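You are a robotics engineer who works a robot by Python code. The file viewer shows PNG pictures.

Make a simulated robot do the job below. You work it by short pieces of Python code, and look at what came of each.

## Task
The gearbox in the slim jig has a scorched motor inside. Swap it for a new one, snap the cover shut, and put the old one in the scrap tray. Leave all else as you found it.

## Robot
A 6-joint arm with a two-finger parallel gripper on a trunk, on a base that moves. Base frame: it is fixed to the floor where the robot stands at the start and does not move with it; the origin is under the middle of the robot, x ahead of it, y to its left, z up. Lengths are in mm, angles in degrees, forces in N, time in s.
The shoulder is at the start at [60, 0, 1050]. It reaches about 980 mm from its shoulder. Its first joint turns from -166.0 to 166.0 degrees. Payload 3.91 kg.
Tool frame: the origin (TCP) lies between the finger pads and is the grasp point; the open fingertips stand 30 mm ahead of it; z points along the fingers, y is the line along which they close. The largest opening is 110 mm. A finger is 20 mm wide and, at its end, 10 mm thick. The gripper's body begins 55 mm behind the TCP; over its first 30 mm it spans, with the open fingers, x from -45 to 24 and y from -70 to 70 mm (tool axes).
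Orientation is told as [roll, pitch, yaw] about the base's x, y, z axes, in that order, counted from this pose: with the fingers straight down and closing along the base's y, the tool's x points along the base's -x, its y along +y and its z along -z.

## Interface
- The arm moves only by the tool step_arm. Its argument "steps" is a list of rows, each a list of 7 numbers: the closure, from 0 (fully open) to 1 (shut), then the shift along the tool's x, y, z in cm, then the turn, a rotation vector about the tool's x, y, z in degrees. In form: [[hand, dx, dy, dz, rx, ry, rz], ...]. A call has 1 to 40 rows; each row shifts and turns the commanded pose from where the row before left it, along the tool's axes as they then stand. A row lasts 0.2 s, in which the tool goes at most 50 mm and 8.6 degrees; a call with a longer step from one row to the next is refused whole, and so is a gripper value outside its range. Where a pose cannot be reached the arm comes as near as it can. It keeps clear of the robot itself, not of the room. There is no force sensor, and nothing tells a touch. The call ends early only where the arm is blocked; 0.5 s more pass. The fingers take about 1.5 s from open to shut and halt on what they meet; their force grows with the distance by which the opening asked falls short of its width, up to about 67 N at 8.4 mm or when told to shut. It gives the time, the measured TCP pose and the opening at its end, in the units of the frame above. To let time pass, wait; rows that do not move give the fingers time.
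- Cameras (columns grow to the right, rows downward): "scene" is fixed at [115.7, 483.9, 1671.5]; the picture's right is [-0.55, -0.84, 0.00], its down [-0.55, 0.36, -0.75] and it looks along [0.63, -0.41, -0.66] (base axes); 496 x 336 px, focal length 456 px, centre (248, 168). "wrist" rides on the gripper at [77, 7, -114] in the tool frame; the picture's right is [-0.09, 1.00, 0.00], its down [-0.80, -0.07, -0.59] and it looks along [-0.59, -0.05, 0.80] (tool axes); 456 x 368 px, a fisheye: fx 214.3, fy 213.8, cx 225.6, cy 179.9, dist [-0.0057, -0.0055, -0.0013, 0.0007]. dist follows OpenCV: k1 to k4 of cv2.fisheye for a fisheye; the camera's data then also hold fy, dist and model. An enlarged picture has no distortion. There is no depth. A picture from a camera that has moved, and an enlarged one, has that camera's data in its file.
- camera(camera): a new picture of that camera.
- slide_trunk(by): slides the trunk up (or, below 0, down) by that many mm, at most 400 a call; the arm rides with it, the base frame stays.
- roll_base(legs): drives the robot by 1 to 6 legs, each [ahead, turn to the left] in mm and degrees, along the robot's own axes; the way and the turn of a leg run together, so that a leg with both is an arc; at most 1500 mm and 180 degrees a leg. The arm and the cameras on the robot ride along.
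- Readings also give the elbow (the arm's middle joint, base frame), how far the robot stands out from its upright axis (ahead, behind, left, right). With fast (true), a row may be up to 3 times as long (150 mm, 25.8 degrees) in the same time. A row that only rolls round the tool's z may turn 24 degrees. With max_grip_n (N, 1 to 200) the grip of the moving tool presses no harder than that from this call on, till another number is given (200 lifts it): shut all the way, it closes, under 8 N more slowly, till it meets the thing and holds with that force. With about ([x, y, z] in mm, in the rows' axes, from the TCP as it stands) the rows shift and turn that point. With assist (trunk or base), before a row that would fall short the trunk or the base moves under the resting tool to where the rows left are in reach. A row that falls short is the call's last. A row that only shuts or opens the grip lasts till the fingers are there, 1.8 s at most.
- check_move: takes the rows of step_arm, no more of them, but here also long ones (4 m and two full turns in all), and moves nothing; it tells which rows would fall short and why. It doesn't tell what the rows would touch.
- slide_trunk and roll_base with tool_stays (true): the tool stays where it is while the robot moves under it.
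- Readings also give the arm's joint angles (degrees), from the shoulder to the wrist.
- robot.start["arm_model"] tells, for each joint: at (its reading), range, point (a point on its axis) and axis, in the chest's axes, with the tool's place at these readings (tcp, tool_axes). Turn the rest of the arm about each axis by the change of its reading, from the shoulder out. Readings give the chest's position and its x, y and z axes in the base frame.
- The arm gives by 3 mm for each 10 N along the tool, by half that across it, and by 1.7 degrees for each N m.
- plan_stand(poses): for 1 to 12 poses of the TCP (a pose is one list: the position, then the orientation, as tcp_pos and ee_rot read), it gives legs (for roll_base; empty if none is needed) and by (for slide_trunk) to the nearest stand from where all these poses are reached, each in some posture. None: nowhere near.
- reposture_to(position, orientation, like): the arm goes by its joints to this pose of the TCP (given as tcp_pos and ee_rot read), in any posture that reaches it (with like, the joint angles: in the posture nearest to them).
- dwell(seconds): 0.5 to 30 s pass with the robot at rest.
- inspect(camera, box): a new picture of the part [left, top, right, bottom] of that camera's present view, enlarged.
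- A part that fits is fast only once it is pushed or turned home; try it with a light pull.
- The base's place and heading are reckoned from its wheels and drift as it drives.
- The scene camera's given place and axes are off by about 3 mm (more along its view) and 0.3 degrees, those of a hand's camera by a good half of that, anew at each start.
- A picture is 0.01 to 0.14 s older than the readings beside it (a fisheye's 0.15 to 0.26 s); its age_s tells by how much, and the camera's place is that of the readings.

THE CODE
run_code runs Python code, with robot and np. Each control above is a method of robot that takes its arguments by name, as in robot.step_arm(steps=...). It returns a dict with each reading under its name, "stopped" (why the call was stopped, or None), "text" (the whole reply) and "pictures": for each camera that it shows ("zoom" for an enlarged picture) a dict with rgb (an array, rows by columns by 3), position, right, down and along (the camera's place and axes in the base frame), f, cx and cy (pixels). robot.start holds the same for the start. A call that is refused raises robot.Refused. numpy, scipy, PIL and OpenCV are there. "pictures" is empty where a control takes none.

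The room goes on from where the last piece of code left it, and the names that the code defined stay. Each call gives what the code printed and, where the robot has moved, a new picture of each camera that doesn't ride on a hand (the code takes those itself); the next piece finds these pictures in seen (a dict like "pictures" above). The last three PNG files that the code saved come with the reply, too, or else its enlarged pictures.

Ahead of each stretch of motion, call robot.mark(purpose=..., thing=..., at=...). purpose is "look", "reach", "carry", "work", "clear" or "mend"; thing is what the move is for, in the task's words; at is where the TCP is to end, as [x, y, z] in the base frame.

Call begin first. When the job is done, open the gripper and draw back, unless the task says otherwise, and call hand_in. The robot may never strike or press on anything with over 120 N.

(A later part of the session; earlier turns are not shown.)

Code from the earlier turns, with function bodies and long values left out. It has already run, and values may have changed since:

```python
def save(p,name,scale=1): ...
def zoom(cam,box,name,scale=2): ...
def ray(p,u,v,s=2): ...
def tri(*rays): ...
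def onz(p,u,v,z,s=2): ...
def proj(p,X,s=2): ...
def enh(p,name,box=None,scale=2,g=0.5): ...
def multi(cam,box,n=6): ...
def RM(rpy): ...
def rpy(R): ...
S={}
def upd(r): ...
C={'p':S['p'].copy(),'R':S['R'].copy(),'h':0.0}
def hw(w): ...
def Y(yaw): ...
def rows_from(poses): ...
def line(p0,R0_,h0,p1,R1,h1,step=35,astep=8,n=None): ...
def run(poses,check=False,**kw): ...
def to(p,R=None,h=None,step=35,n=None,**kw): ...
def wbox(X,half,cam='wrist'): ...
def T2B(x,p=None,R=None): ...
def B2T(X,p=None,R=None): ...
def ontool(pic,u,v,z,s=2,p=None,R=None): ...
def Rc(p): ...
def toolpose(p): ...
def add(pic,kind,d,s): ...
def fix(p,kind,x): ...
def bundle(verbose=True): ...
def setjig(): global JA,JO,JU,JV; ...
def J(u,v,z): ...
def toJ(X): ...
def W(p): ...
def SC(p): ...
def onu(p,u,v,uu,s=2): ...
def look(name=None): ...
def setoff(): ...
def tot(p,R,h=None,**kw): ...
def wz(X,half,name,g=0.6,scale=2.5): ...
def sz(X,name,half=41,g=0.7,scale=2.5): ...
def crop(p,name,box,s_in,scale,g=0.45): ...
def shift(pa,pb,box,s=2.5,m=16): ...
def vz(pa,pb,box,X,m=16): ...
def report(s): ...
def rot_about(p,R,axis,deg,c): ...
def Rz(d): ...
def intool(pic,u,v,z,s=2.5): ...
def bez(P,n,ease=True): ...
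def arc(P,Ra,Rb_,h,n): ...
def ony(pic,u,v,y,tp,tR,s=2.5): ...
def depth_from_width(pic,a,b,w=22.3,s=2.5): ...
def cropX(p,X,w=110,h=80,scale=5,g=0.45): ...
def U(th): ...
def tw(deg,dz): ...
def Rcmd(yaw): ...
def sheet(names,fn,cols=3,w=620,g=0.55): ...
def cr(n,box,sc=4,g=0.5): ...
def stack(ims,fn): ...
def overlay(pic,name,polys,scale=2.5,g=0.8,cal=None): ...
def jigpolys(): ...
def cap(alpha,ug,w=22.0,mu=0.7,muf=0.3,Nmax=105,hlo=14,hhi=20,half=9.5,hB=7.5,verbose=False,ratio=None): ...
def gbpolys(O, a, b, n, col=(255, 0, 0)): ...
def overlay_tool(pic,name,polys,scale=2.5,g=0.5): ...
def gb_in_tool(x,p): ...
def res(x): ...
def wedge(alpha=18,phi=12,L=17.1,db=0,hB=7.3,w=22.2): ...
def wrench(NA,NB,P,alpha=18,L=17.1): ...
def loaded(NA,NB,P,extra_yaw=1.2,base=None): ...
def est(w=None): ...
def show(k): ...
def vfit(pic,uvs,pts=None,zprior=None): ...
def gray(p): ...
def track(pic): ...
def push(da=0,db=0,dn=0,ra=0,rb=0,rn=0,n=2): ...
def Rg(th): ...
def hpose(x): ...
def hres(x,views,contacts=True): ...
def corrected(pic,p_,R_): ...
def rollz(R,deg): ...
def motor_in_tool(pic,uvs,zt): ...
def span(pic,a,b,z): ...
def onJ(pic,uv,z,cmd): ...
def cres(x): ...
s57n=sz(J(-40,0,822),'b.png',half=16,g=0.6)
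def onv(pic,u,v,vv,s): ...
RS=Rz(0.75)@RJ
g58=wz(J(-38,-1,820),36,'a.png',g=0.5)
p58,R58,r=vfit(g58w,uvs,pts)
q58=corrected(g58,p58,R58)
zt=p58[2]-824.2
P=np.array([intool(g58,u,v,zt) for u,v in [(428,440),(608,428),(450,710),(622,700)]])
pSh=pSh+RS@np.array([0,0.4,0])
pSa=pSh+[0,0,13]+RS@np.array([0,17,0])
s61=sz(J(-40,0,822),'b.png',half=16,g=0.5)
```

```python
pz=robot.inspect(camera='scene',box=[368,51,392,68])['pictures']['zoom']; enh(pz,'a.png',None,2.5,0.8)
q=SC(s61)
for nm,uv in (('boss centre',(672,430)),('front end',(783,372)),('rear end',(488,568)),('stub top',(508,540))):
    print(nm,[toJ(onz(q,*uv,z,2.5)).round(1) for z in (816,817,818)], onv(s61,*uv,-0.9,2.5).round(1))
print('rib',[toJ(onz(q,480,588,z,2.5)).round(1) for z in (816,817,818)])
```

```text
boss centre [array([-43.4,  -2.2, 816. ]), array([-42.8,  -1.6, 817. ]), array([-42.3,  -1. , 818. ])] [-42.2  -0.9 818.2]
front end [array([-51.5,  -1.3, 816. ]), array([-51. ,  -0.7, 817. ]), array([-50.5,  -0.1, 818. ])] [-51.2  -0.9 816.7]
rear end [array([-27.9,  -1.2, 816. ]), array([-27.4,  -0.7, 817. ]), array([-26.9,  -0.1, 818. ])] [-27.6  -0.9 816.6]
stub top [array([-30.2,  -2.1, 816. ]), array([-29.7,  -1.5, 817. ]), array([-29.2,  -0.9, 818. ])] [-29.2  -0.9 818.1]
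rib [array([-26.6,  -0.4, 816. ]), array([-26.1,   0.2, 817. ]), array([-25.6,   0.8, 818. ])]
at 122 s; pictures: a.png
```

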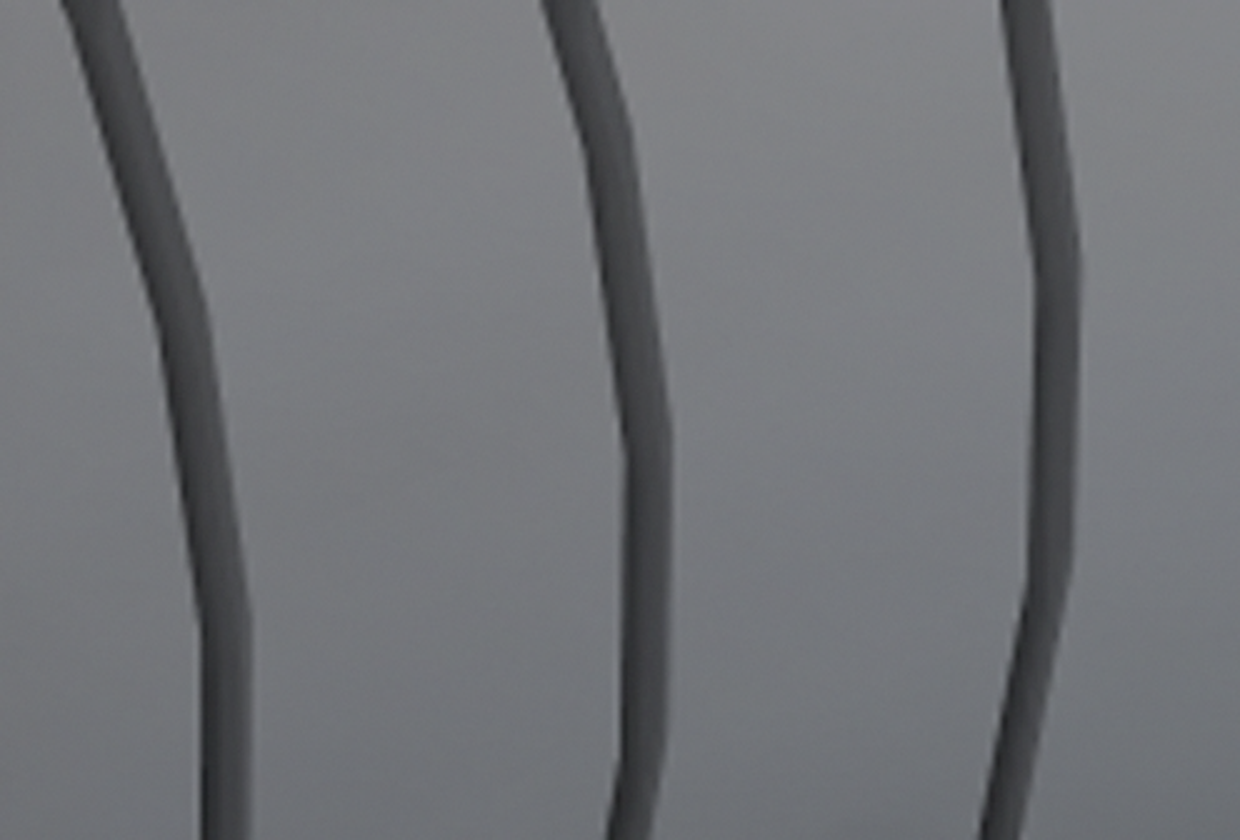

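```python
pSw=pSa.copy(); pSw[2]=853.0; pSw+=0.2*JV
robot.mark(purpose='mend',thing='gearbox output shaft',at=list(map(float,pSw)))
run([(pSw+[0,0,4],RS,1.0),(pSw,RS,1.0)])
run([(pSw,RS,hw(11.5))])
w62=look()
g62=wz(J(-40,-14,820),36,'a.png',g=0.5)
s62=sz(J(-40,-6,822),'b.png',half=18,g=0.5)
```

```text
t 123.1 tcp [672.3, 96.8, 853.1] rot [0.1, 0.1, -83.8] w 7.2 stopped None
   cmd [671.14  97.68 853.  ] [ -0.02   0.31 -83.56] err [ 1.16 -0.88  0.1 ]
t 123.6 tcp [672.2, 96.9, 852.9] rot [0.1, 0.1, -83.8] w 12.1 stopped None
   cmd [671.14  97.68 853.  ] [ -0.02   0.31 -83.56] err [ 1.06 -0.78 -0.1 ]
   true J [-37.72 -19.16 852.91] rpy [  0.08   0.06 -83.78] off [ 0.73  0.08 -0.09]
at 124 s; pictures: scene, a.png, b.png
```

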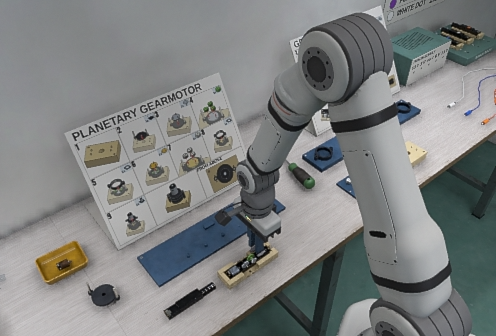

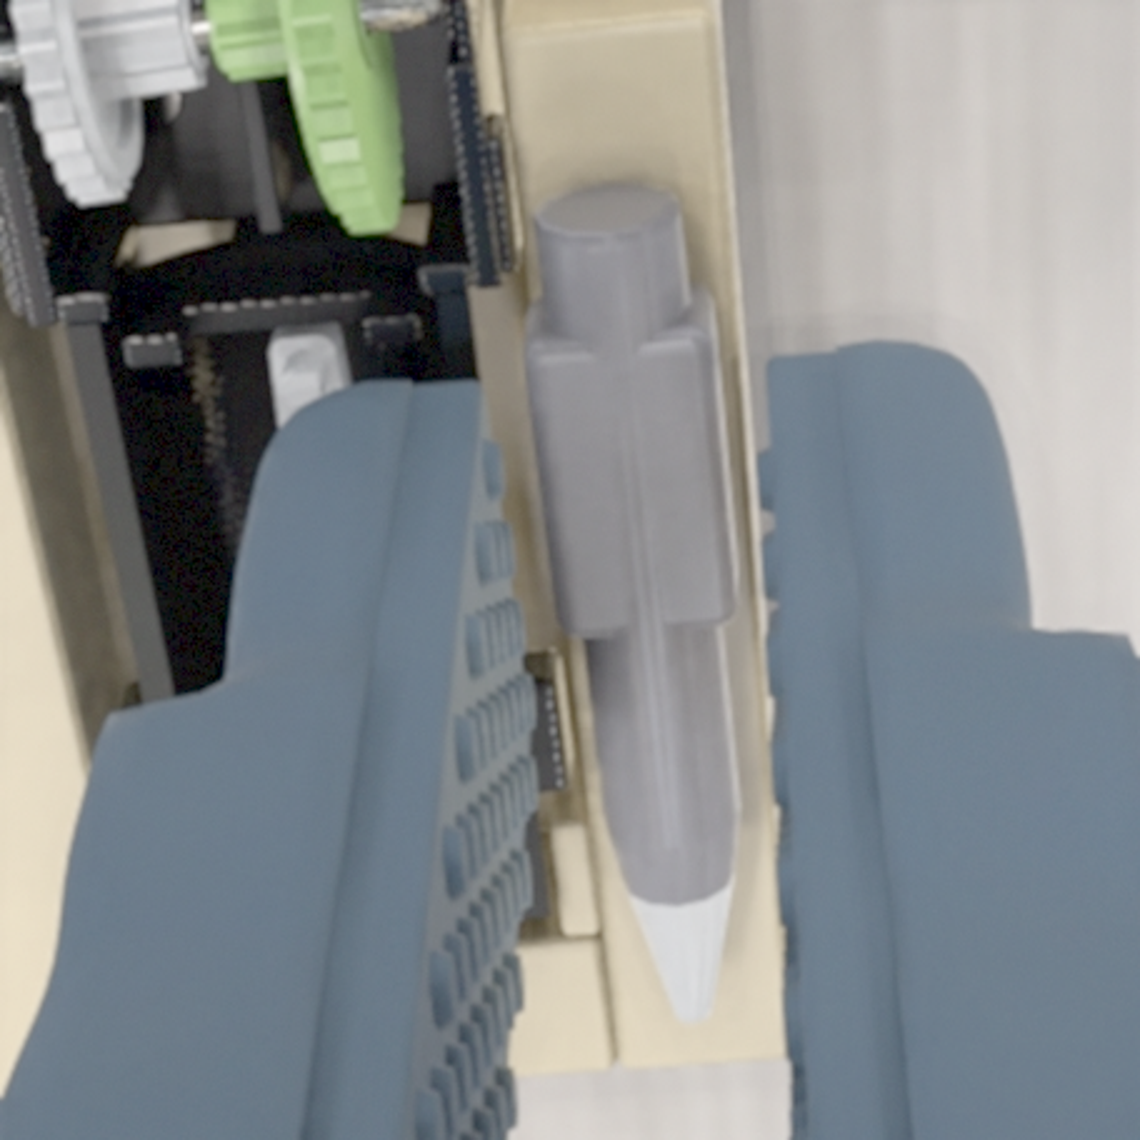

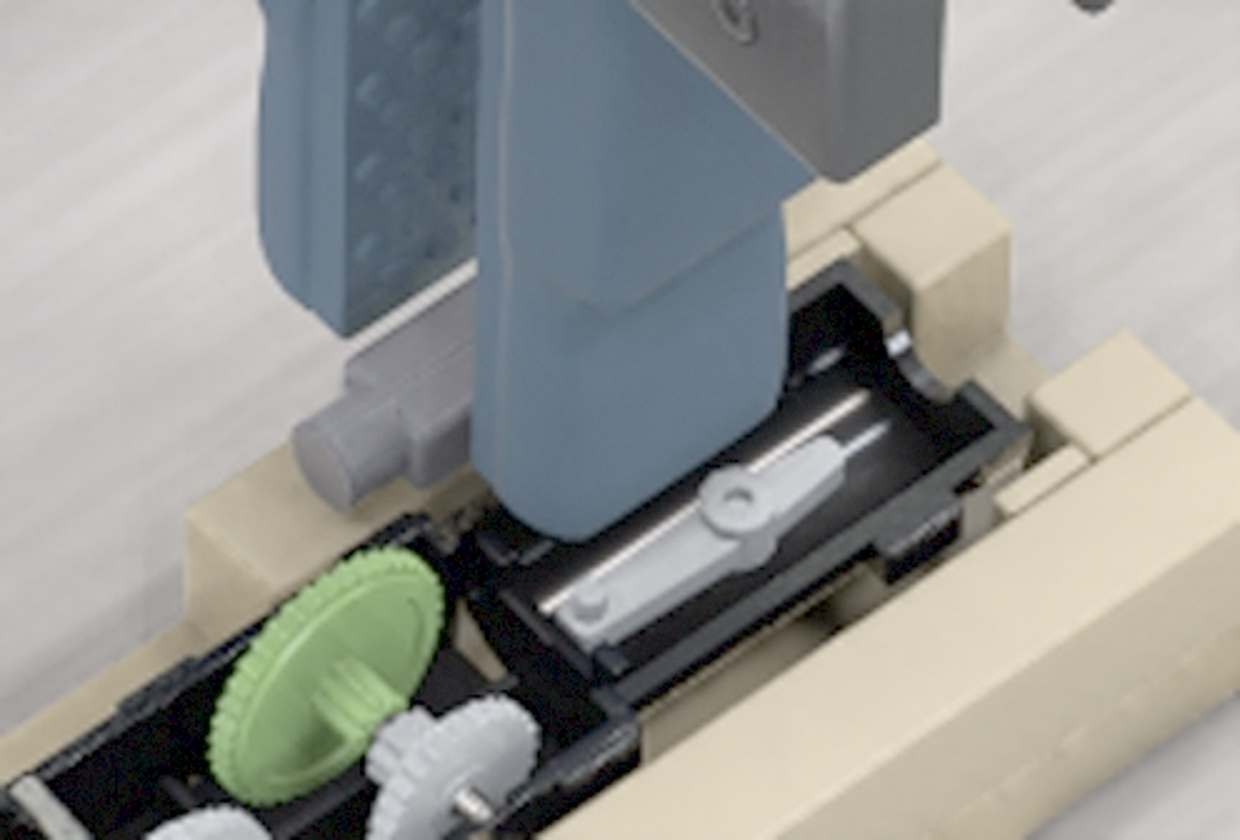

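```python
print('lever stub',intool(g62,305,352,853-818.1),'rim in near',intool(g62,112,330,853-821),'rim in far',intool(g62,437,300,853-821),'finger in',intool(g62,478,381,30),intool(g62,770,358,30))
s62w=sz(J(40,0,822),'c.png',half=18,g=0.5)
yc=(intool(g62,112,330,32)[1]+intool(g62,437,300,32)[1])/2; print('channel centre y',yc)
wd=2*(abs(yc)-4.5)-1.0; print('opening',wd)
pD=pSw-2.3*JU; pD[2]=847.0
robot.mark(purpose='mend',thing='gearbox link',at=list(map(float,pD)))
run([(pSw-2.3*JU,RS,hw(wd)),(pSw-2.3*JU,RS,hw(wd)),(pD+[0,0,2.5],RS,hw(wd)),(pD,RS,hw(wd))])
w63=look()
g63=wz(J(-36,-8,820),36,'a.png',g=0.5)
s63w=sz(J(40,0,822),'b.png',half=18,g=0.5)
```

```text
lever stub [  9.71 -15.75  34.9 ] rim in near [ 12.89 -24.23  32.  ] rim in far [13.07 -8.66 32.  ] finger in [ 9.72 -7.02 30.  ] [ 9.7   6.81 30.  ]
channel centre y -16.445103698899764
opening 22.89020739779953
t 124.6 tcp [670.7, 94.8, 847.8] rot [0.0, 0.1, -83.8] w 22.8 stopped None
   cmd [671.38  95.39 847.  ] [ -0.02   0.31 -83.56] err [-0.68 -0.59  0.8 ]
   true J [-39.26 -16.95 847.24] rpy [  0.03   0.19 -83.87] off [-1.55  0.6   0.24]
at 125 s; pictures: scene, c.png, a.png, b.png
```

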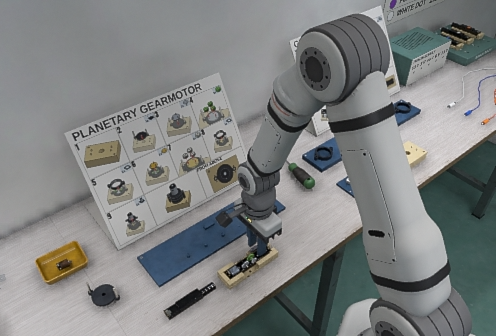

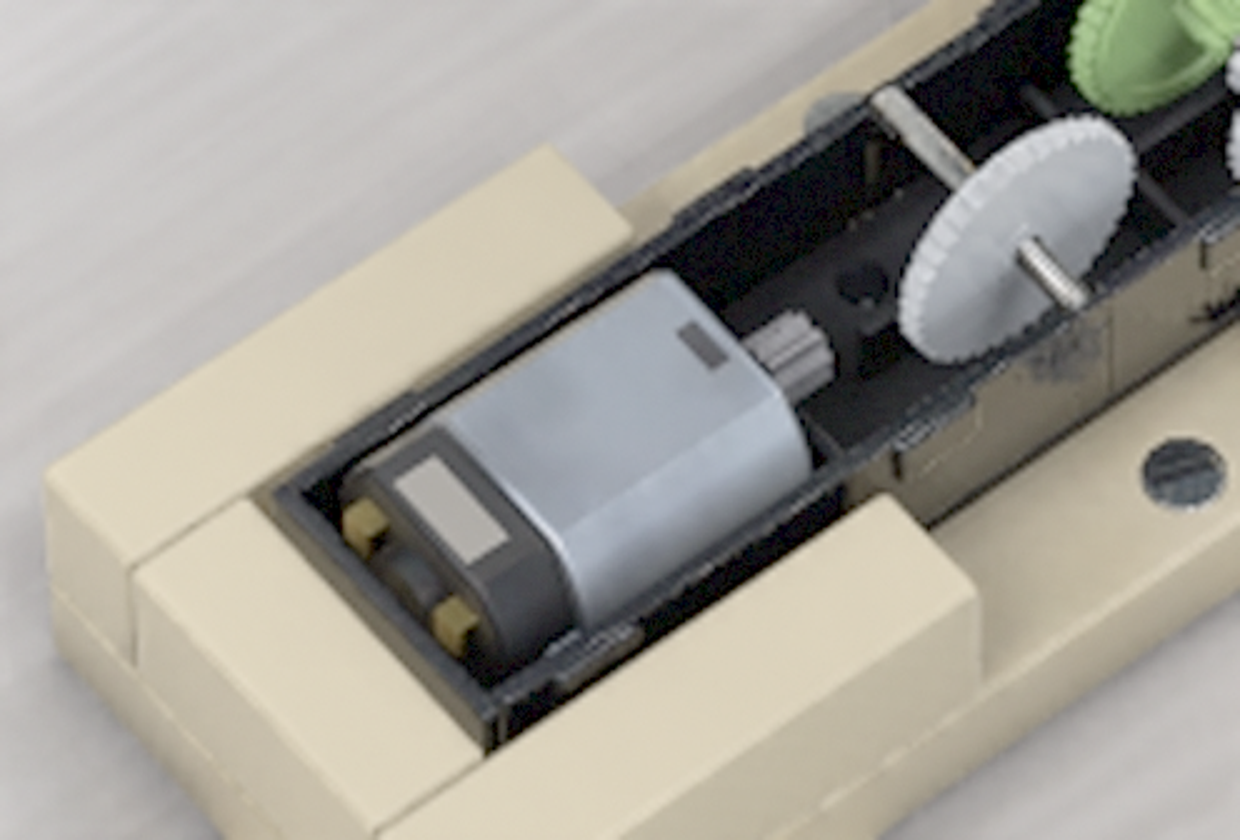

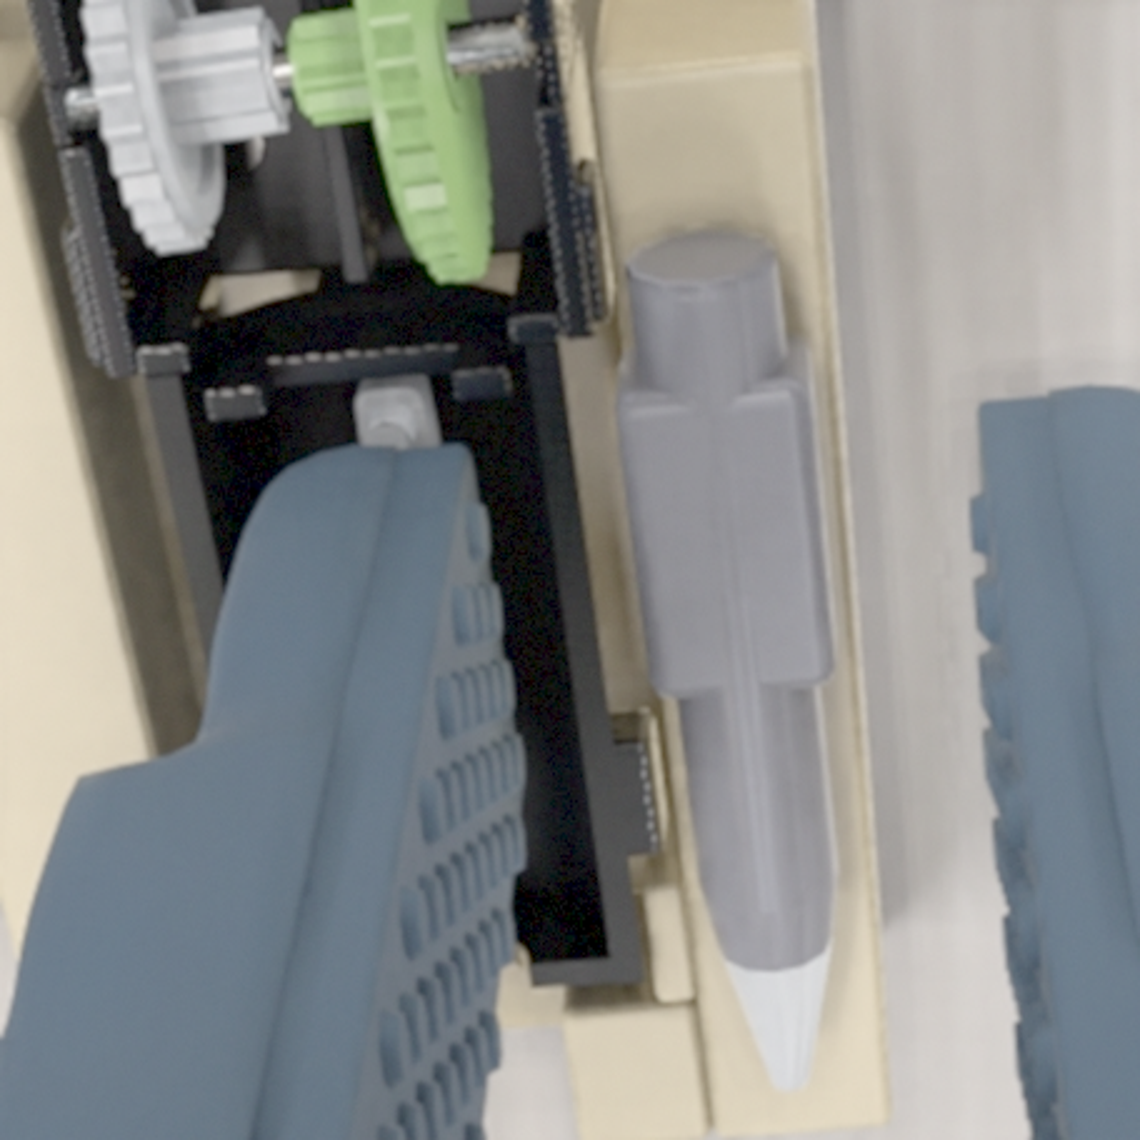

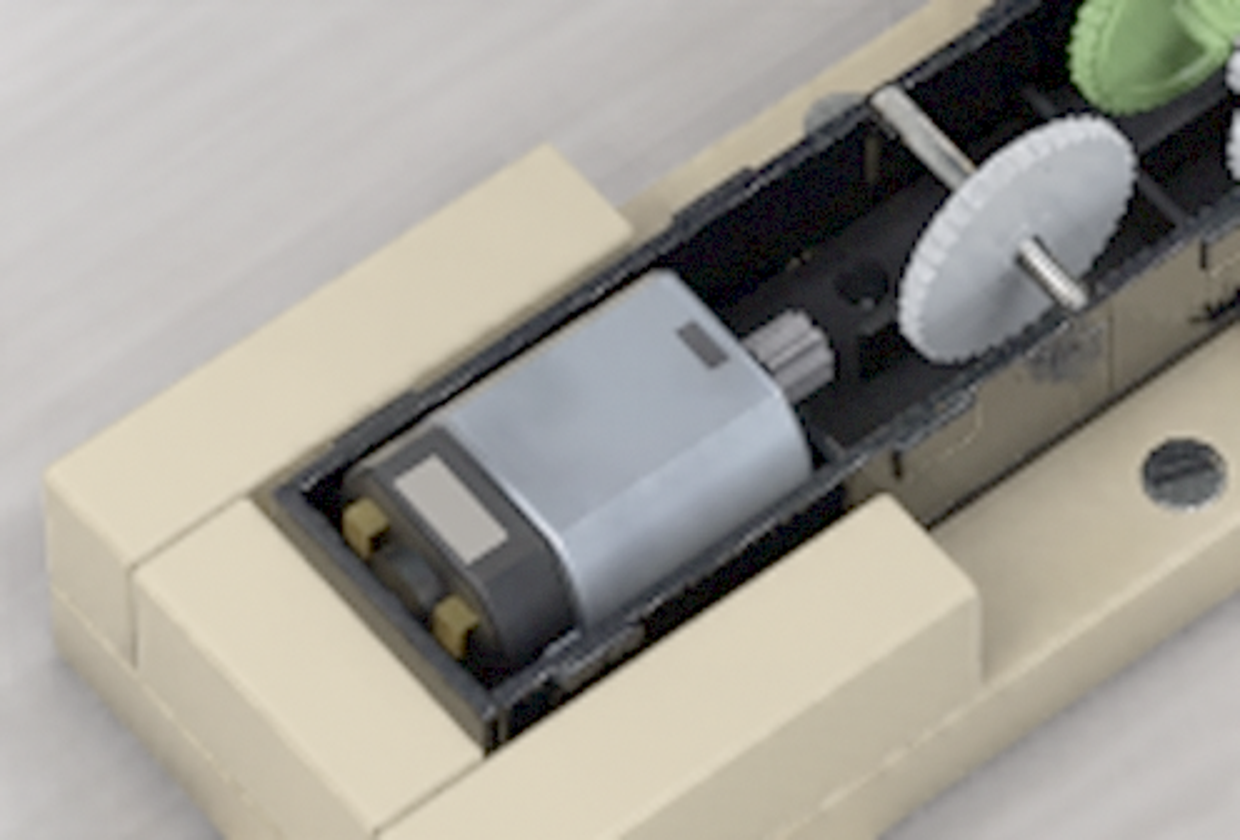

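```python
pD1=pD+[0,0,-1.0]
run([(pD1,RS,hw(wd)),(pD1,RS,hw(wd)),(pD1-1.6*JU,RS,hw(wd)),(pD1-3.2*JU,RS,hw(wd))])
w64=look()
g64=wz(J(-36,-8,820),36,'a.png',g=0.5)
s64w=sz(J(40,0,822),'b.png',half=18,g=0.5)
```

```text
t 125.7 tcp [671.8, 92.1, 846.0] rot [0.0, 0.1, -83.8] w 22.9 stopped None
   cmd [671.7   92.21 846.  ] [ -0.02   0.31 -83.56] err [ 0.1  -0.11  0.  ]
   true J [-42.93 -18.43 846.41] rpy [  0.09   0.13 -83.85] off [-0.03  0.3   0.41]
at 126 s; pictures: scene, a.png, b.png
```

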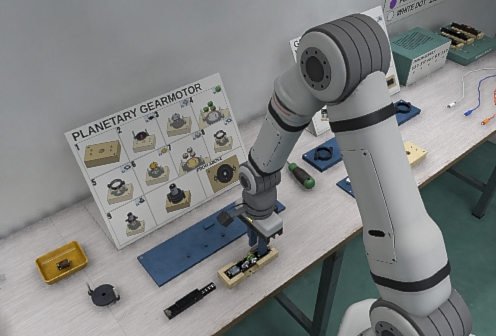

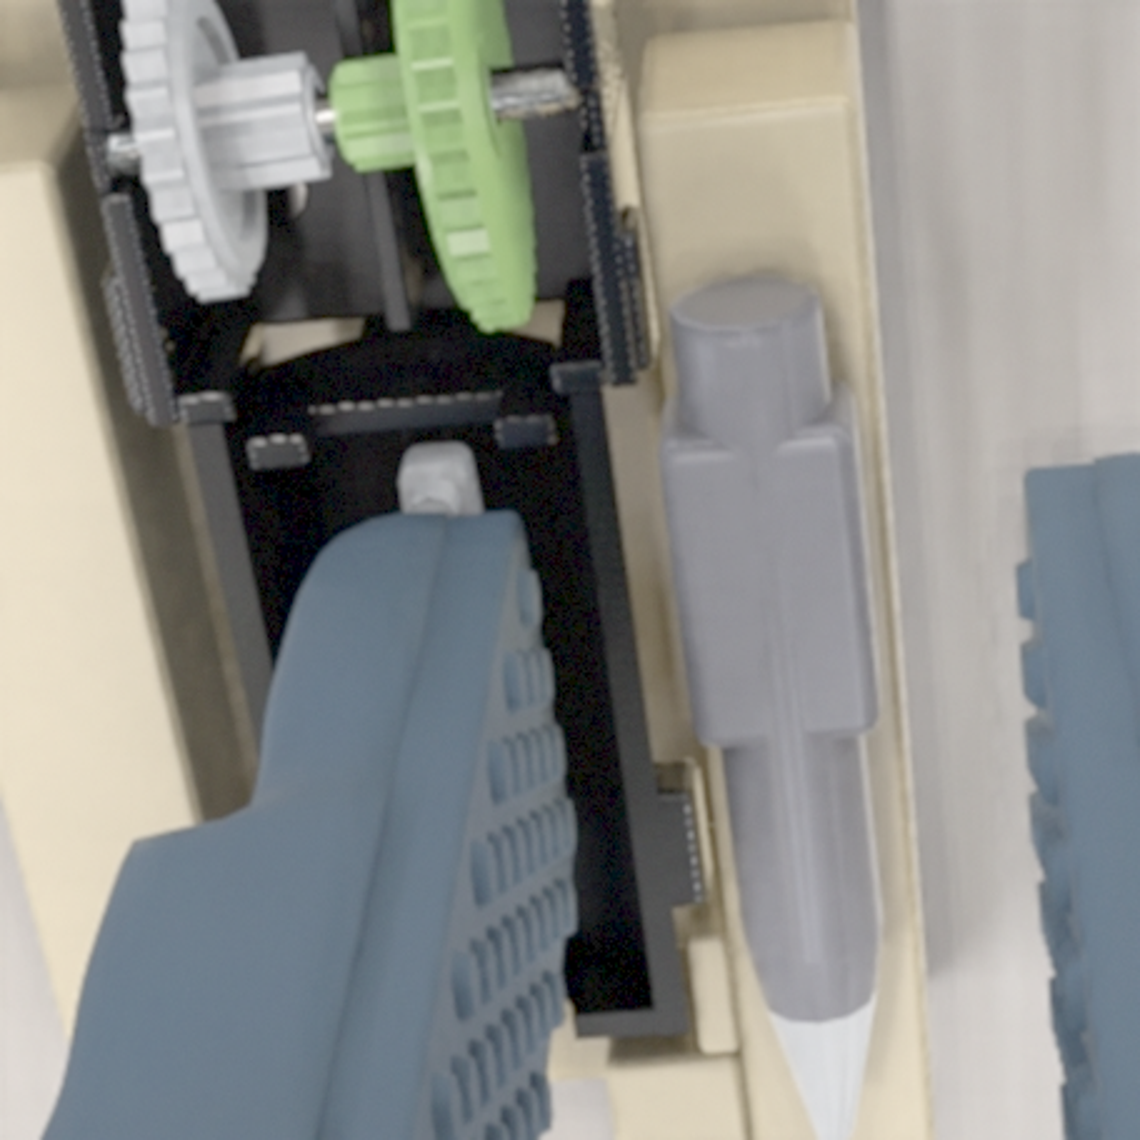

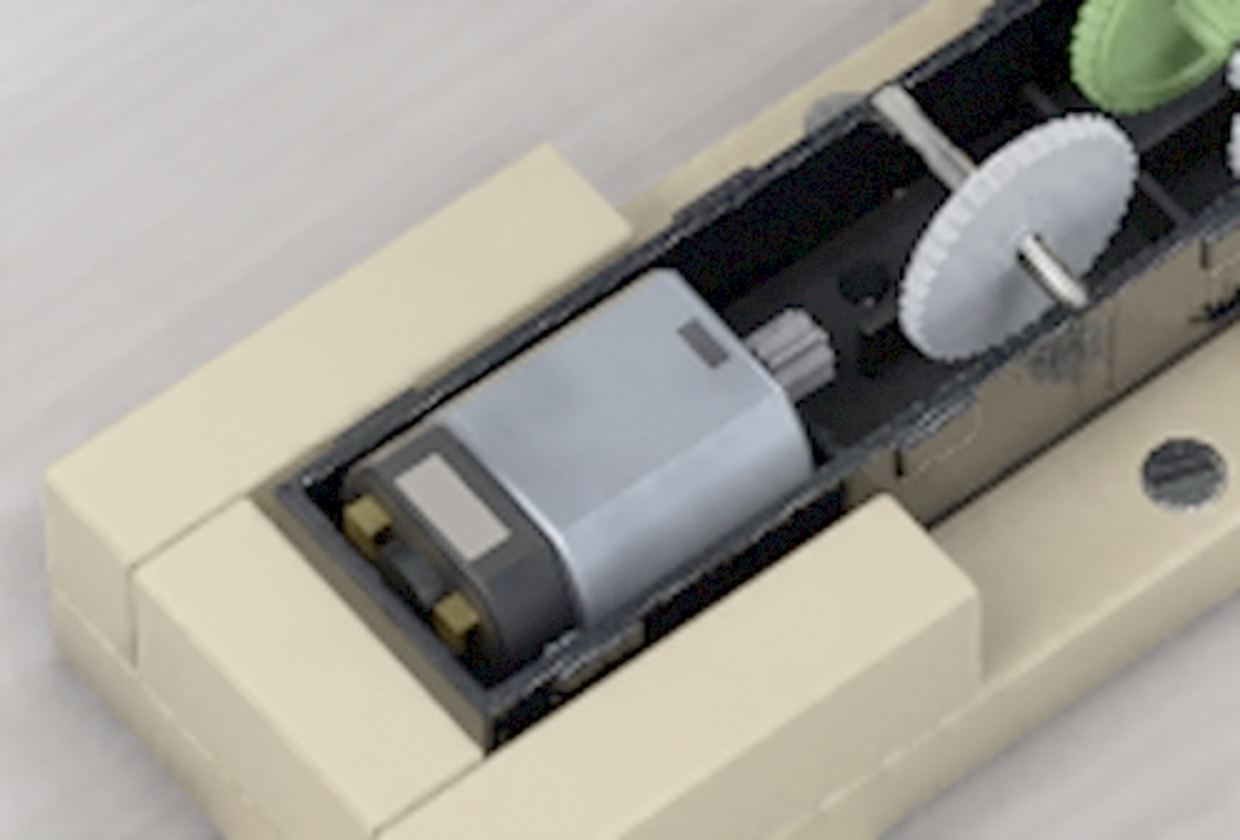

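```python
g65=wz(J(-36,-8,820),36,'a.png',g=0.5)
print(g64.get('age_s'),g65.get('age_s'),list(g65.keys()))
w65=look()
```

```text
0.172 0.172 ['position', 'right', 'down', 'along', 'f', 'cx', 'cy', 'age_s', 'rgb']
   true J [-42.93 -18.43 846.41] rpy [  0.09   0.13 -83.85] off [-0.03  0.3   0.41]
at 126 s; pictures: a.png
```

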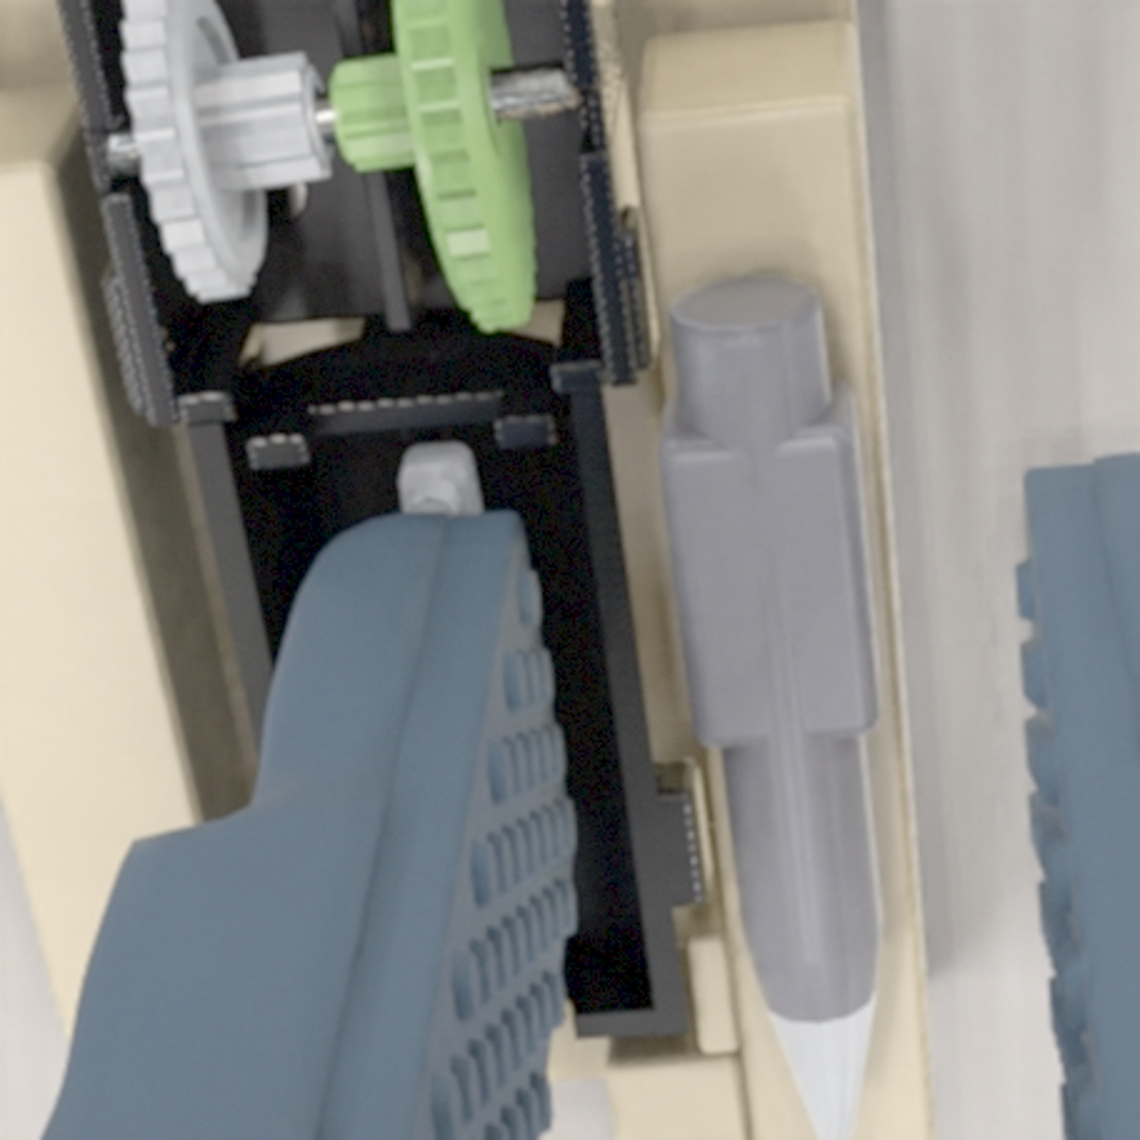

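```python
upd(robot.dwell(seconds=0.5))
g65=wz(J(-36,-8,820),36,'a.png',g=0.5)
w65=look()
```

```text
t 126.2 tcp [671.8, 92.0, 846.0] rot [0.0, 0.1, -83.8] w 22.9 stopped None
   true J [-43.05 -18.41 846.33] rpy [  0.08   0.12 -83.85] off [-0.03  0.17  0.33]
at 126 s; pictures: scene, a.png
```

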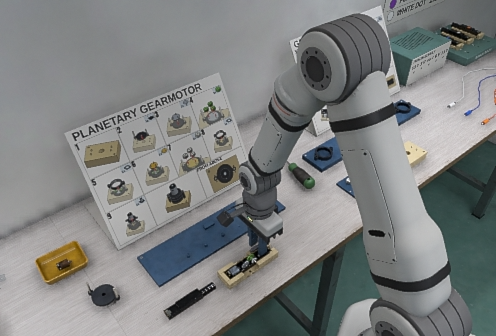

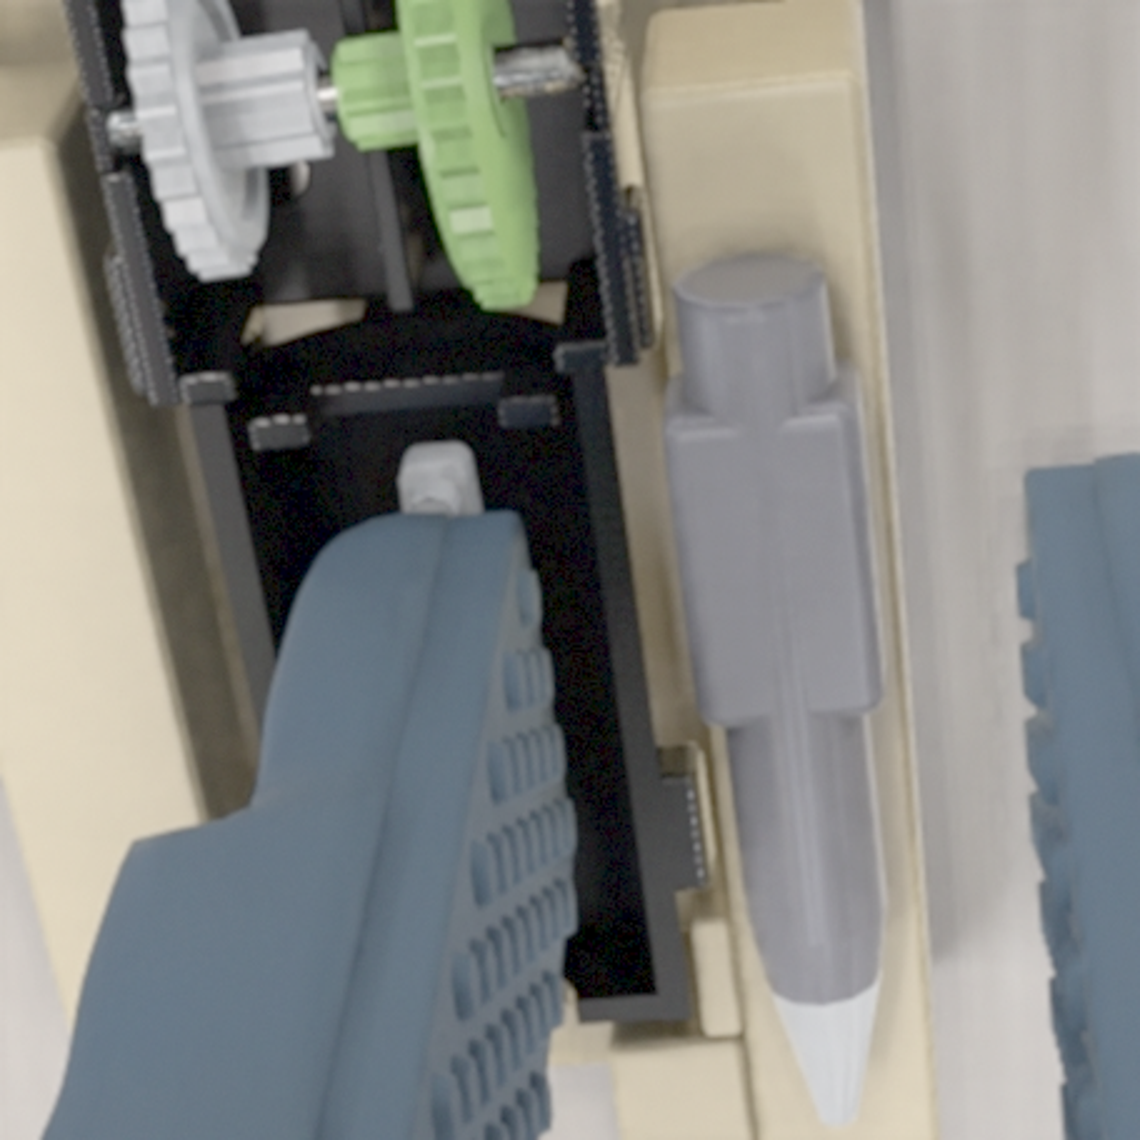

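```python
p1=C['p']-1.15*JU
run([(p1,RS,hw(wd)),(p1,RS,hw(wd)),(p1+[0,0,7],RS,hw(wd))])
robot.mark(purpose='mend',thing='gearbox output shaft',at=list(map(float,pSw)))
run([(pSw+[0,0,0.3],RS,hw(14)),(pSw+[0,0,0.3],RS,hw(14))])
s66=sz(J(-40,-6,822),'b.png',half=18,g=0.5)
g66=wz(J(-40,-14,820),36,'a.png',g=0.5)
```

```text
t 127.1 tcp [671.6, 90.9, 852.3] rot [0.1, 0.1, -83.8] w 23.1 stopped None
   cmd [671.82  91.06 853.  ] [ -0.02   0.31 -83.56] err [-0.22 -0.16 -0.7 ]
t 128.1 tcp [672.2, 96.0, 853.6] rot [-0.3, 0.5, -83.4] w 13.0 stopped None
   cmd [671.14  97.68 853.3 ] [ -0.02   0.31 -83.56] err [ 1.06 -1.68  0.3 ]
at 128 s; pictures: scene, b.png, a.png
```

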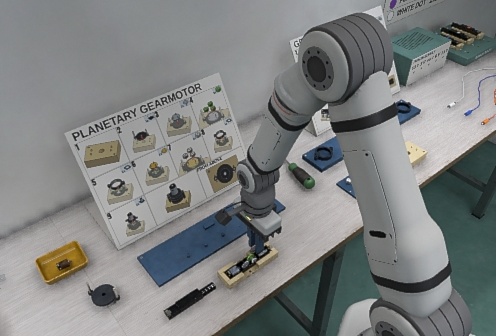

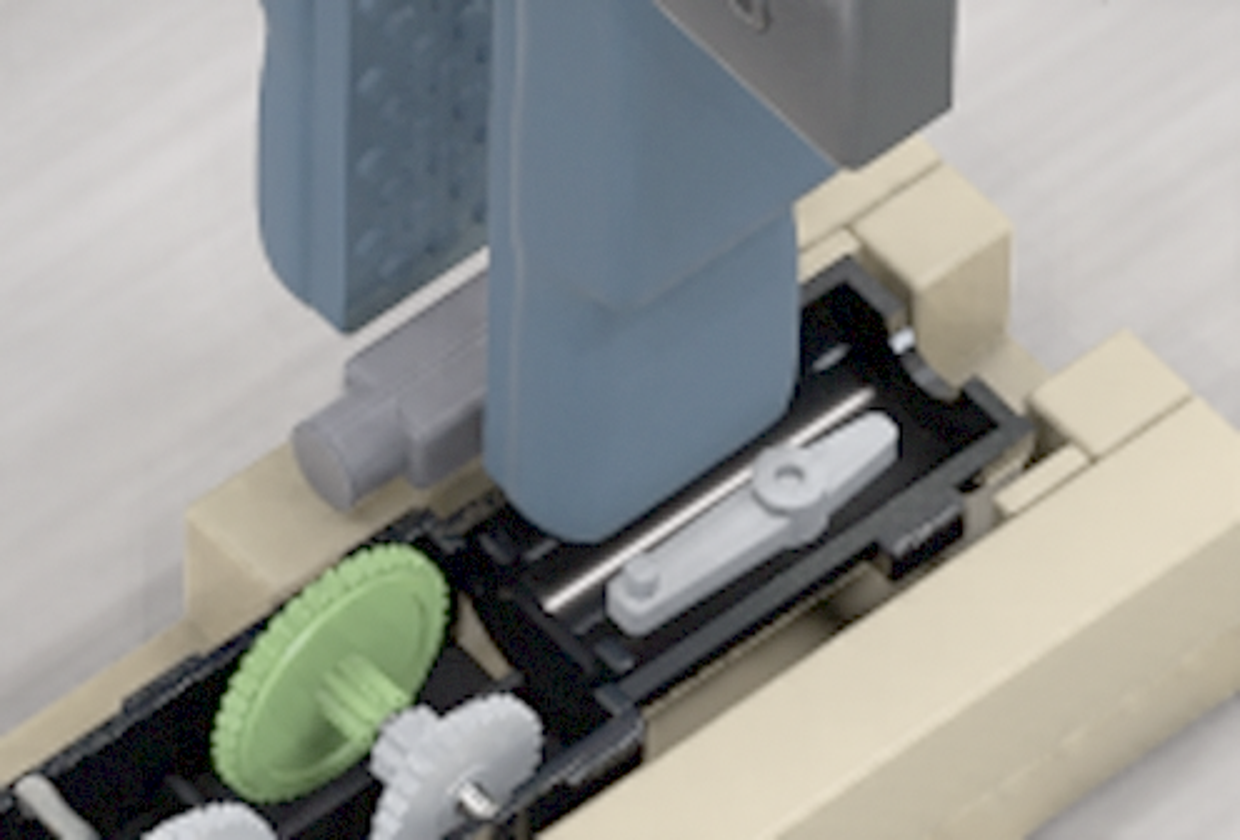

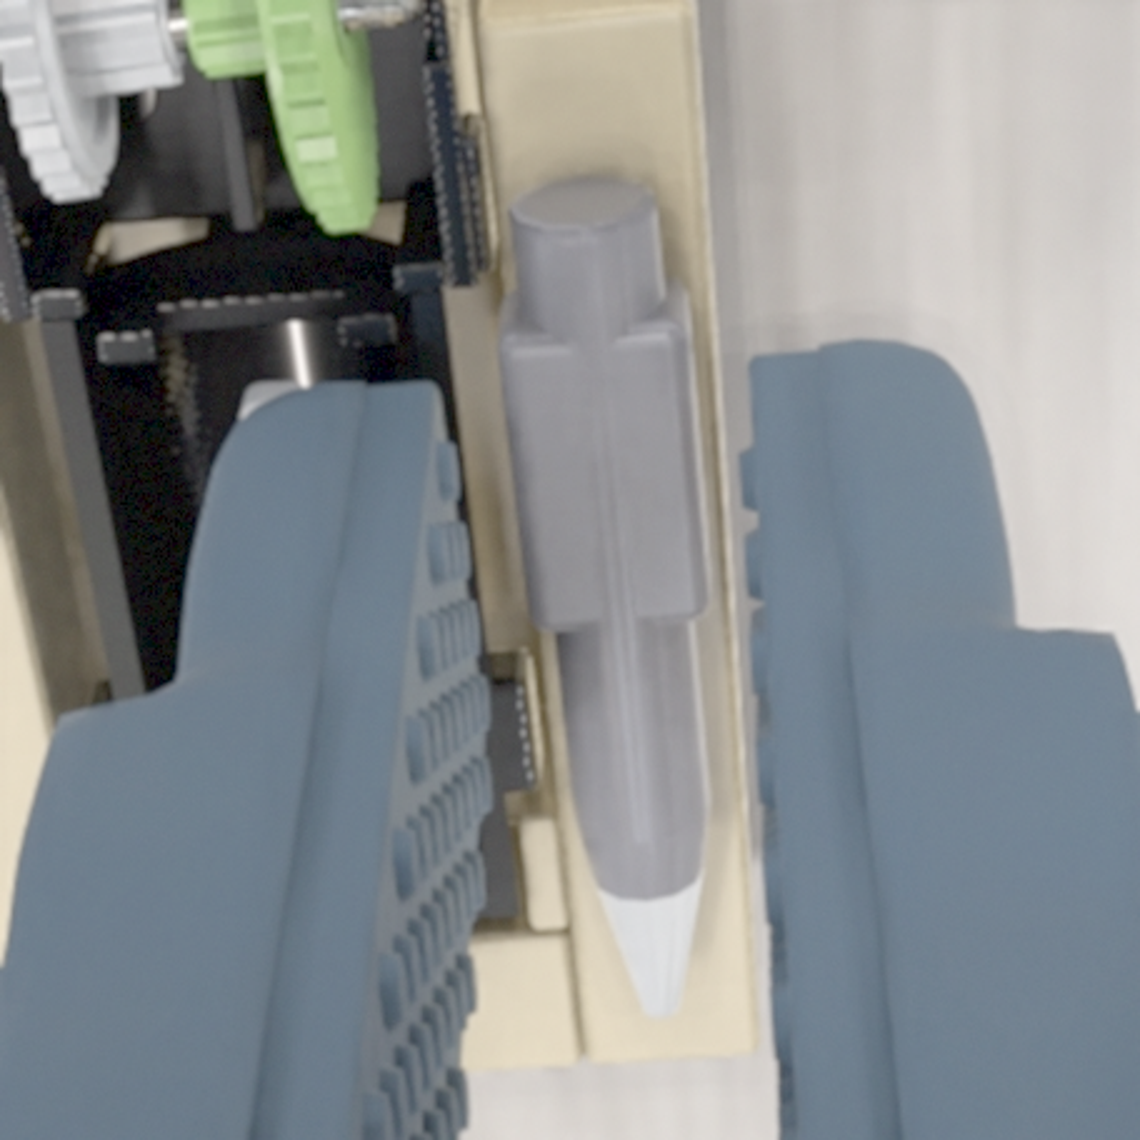

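```python
run([(pSw,RS,hw(14)),(pSw,RS,1.0)],max_grip_n=9)
assert 6.5<S['w']<9
pSf=pSh-2.8*JU
robot.mark(purpose='mend',thing='gearbox output shaft',at=list(map(float,pSf)))
run([(pSw+[0,0,5],RS,1.0),((pSw+pSf)/2+[0,0,8],RS,1.0),(pSf+[0,0,6],RS,1.0),(pSf+[0,0,6],RS,1.0)])
w67=look()
g67=wz(J(-40,-1,822),36,'a.png',g=0.5)
s67=sz(J(-40,0,822),'b.png',half=16,g=0.5)
```

```text
t 129.2 tcp [672.1, 96.4, 853.3] rot [0.1, 0.0, -83.2] w 6.7 stopped None
   cmd [671.14  97.68 853.  ] [ -0.02   0.31 -83.56] err [ 0.96 -1.28  0.3 ]
t 130.2 tcp [653.5, 92.4, 856.3] rot [0.2, 0.0, -83.2] w 6.4 stopped None
   cmd [654.73  93.01 856.9 ] [ -0.02   0.31 -83.56] err [-1.23 -0.61 -0.6 ]
   true J [-40.    -0.92 857.5 ] rpy [  0.08   0.14 -83.4 ] off [-0.77  0.63  0.6 ]
at 130 s; pictures: scene, a.png, b.png
```

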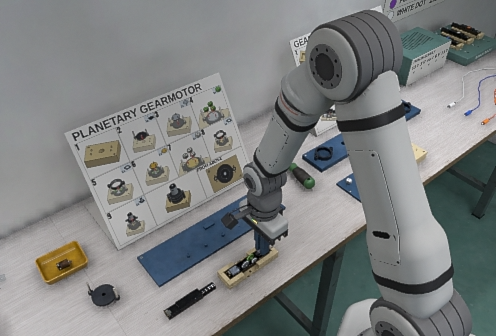

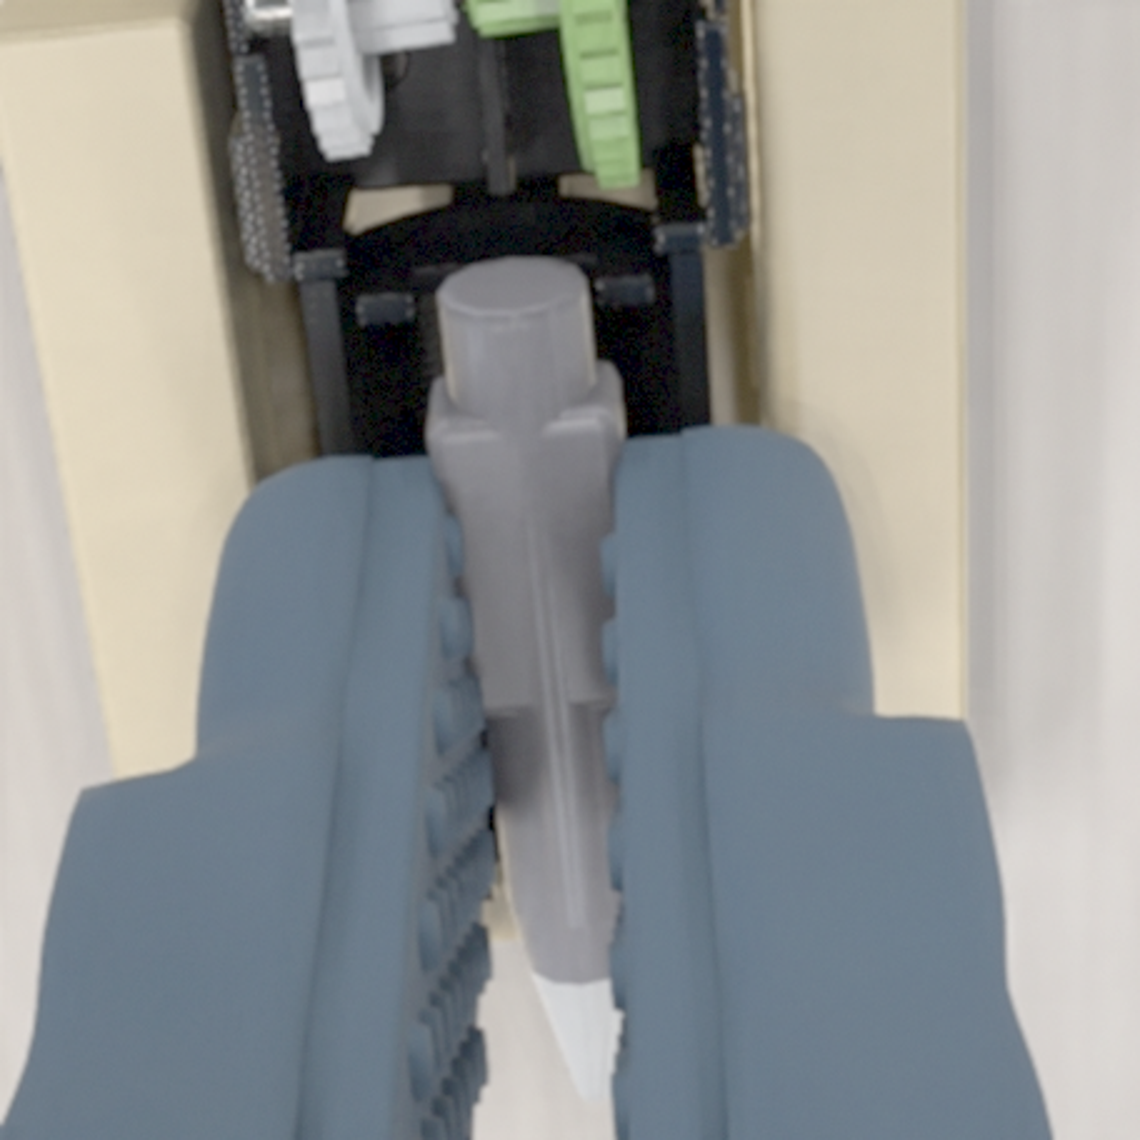

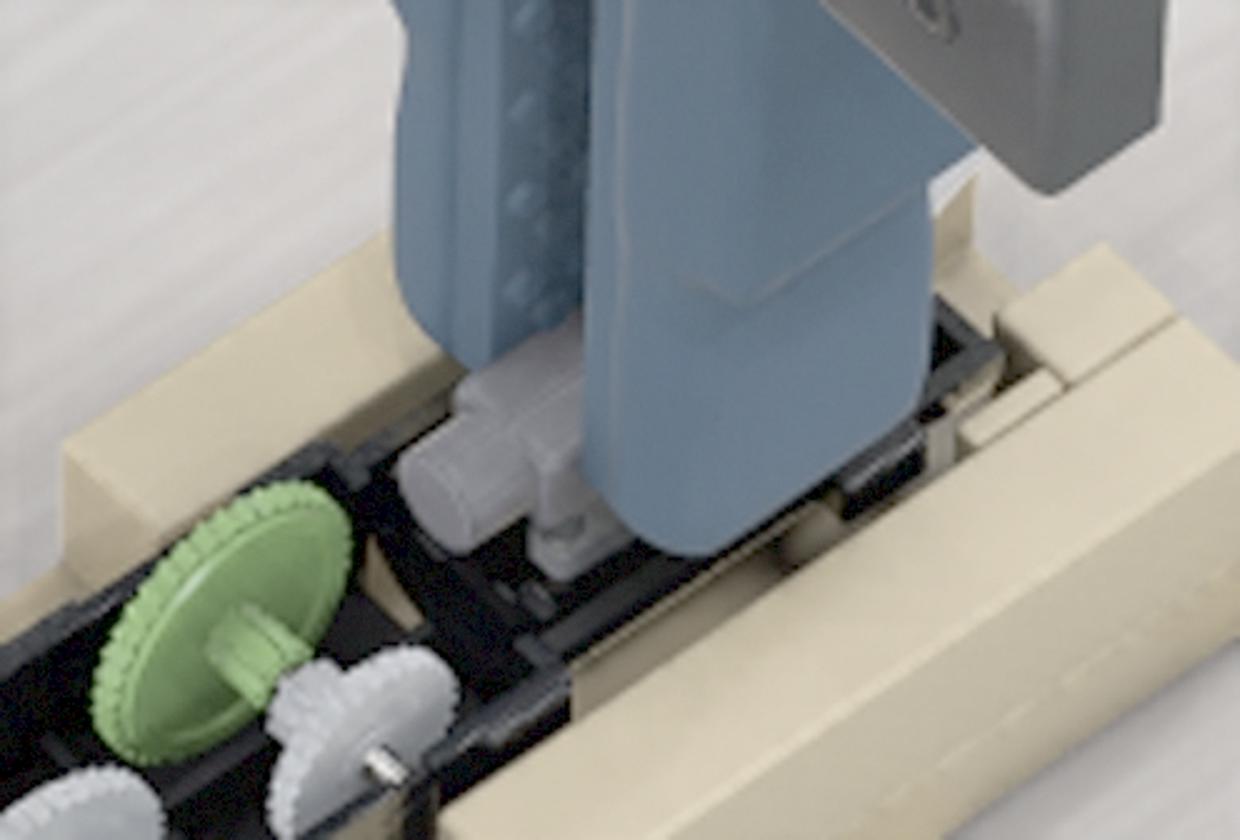

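```python
pSg=pSf+RS@np.array([0,-0.45,0])+[0,0,0.3]
run([(pSg+[0,0,3],RS,1.0),(pSg,RS,1.0),(pSg,RS,1.0),(pSg,RS,hw(16))])
robot.mark(purpose='clear',thing='gearbox output shaft',at=list(map(float,pSg+[0,0,16])))
run([(pSg+[0,0,8],RS,hw(24)),(pSg+[0,0,16],RS,hw(34)),(pSg+[0,0,16],RS,hw(34))])
w68=look()
g68=wz(J(-38,-1,820),36,'a.png',g=0.5)
g68w=wz(J(0,0,820),85,'c.png',g=0.5)
s68=sz(J(-40,0,822),'b.png',half=16,g=0.5)
```

```text
t 131.7 tcp [653.6, 91.1, 852.0] rot [0.1, 0.1, -83.2] w 15.5 stopped None
   cmd [654.29  92.96 851.2 ] [ -0.02   0.31 -83.56] err [-0.69 -1.86  0.8 ]
t 132.5 tcp [654.5, 92.2, 868.8] rot [0.1, 0.1, -83.9] w 33.6 stopped None
   cmd [654.29  92.96 867.2 ] [ -0.02   0.31 -83.56] err [ 0.21 -0.76  1.6 ]
   true J [-40.83   0.64 868.41] rpy [  0.01   0.07 -83.81] off [-1.8  -0.3   1.21]
at 133 s; pictures: scene, a.png, c.png, b.png
```

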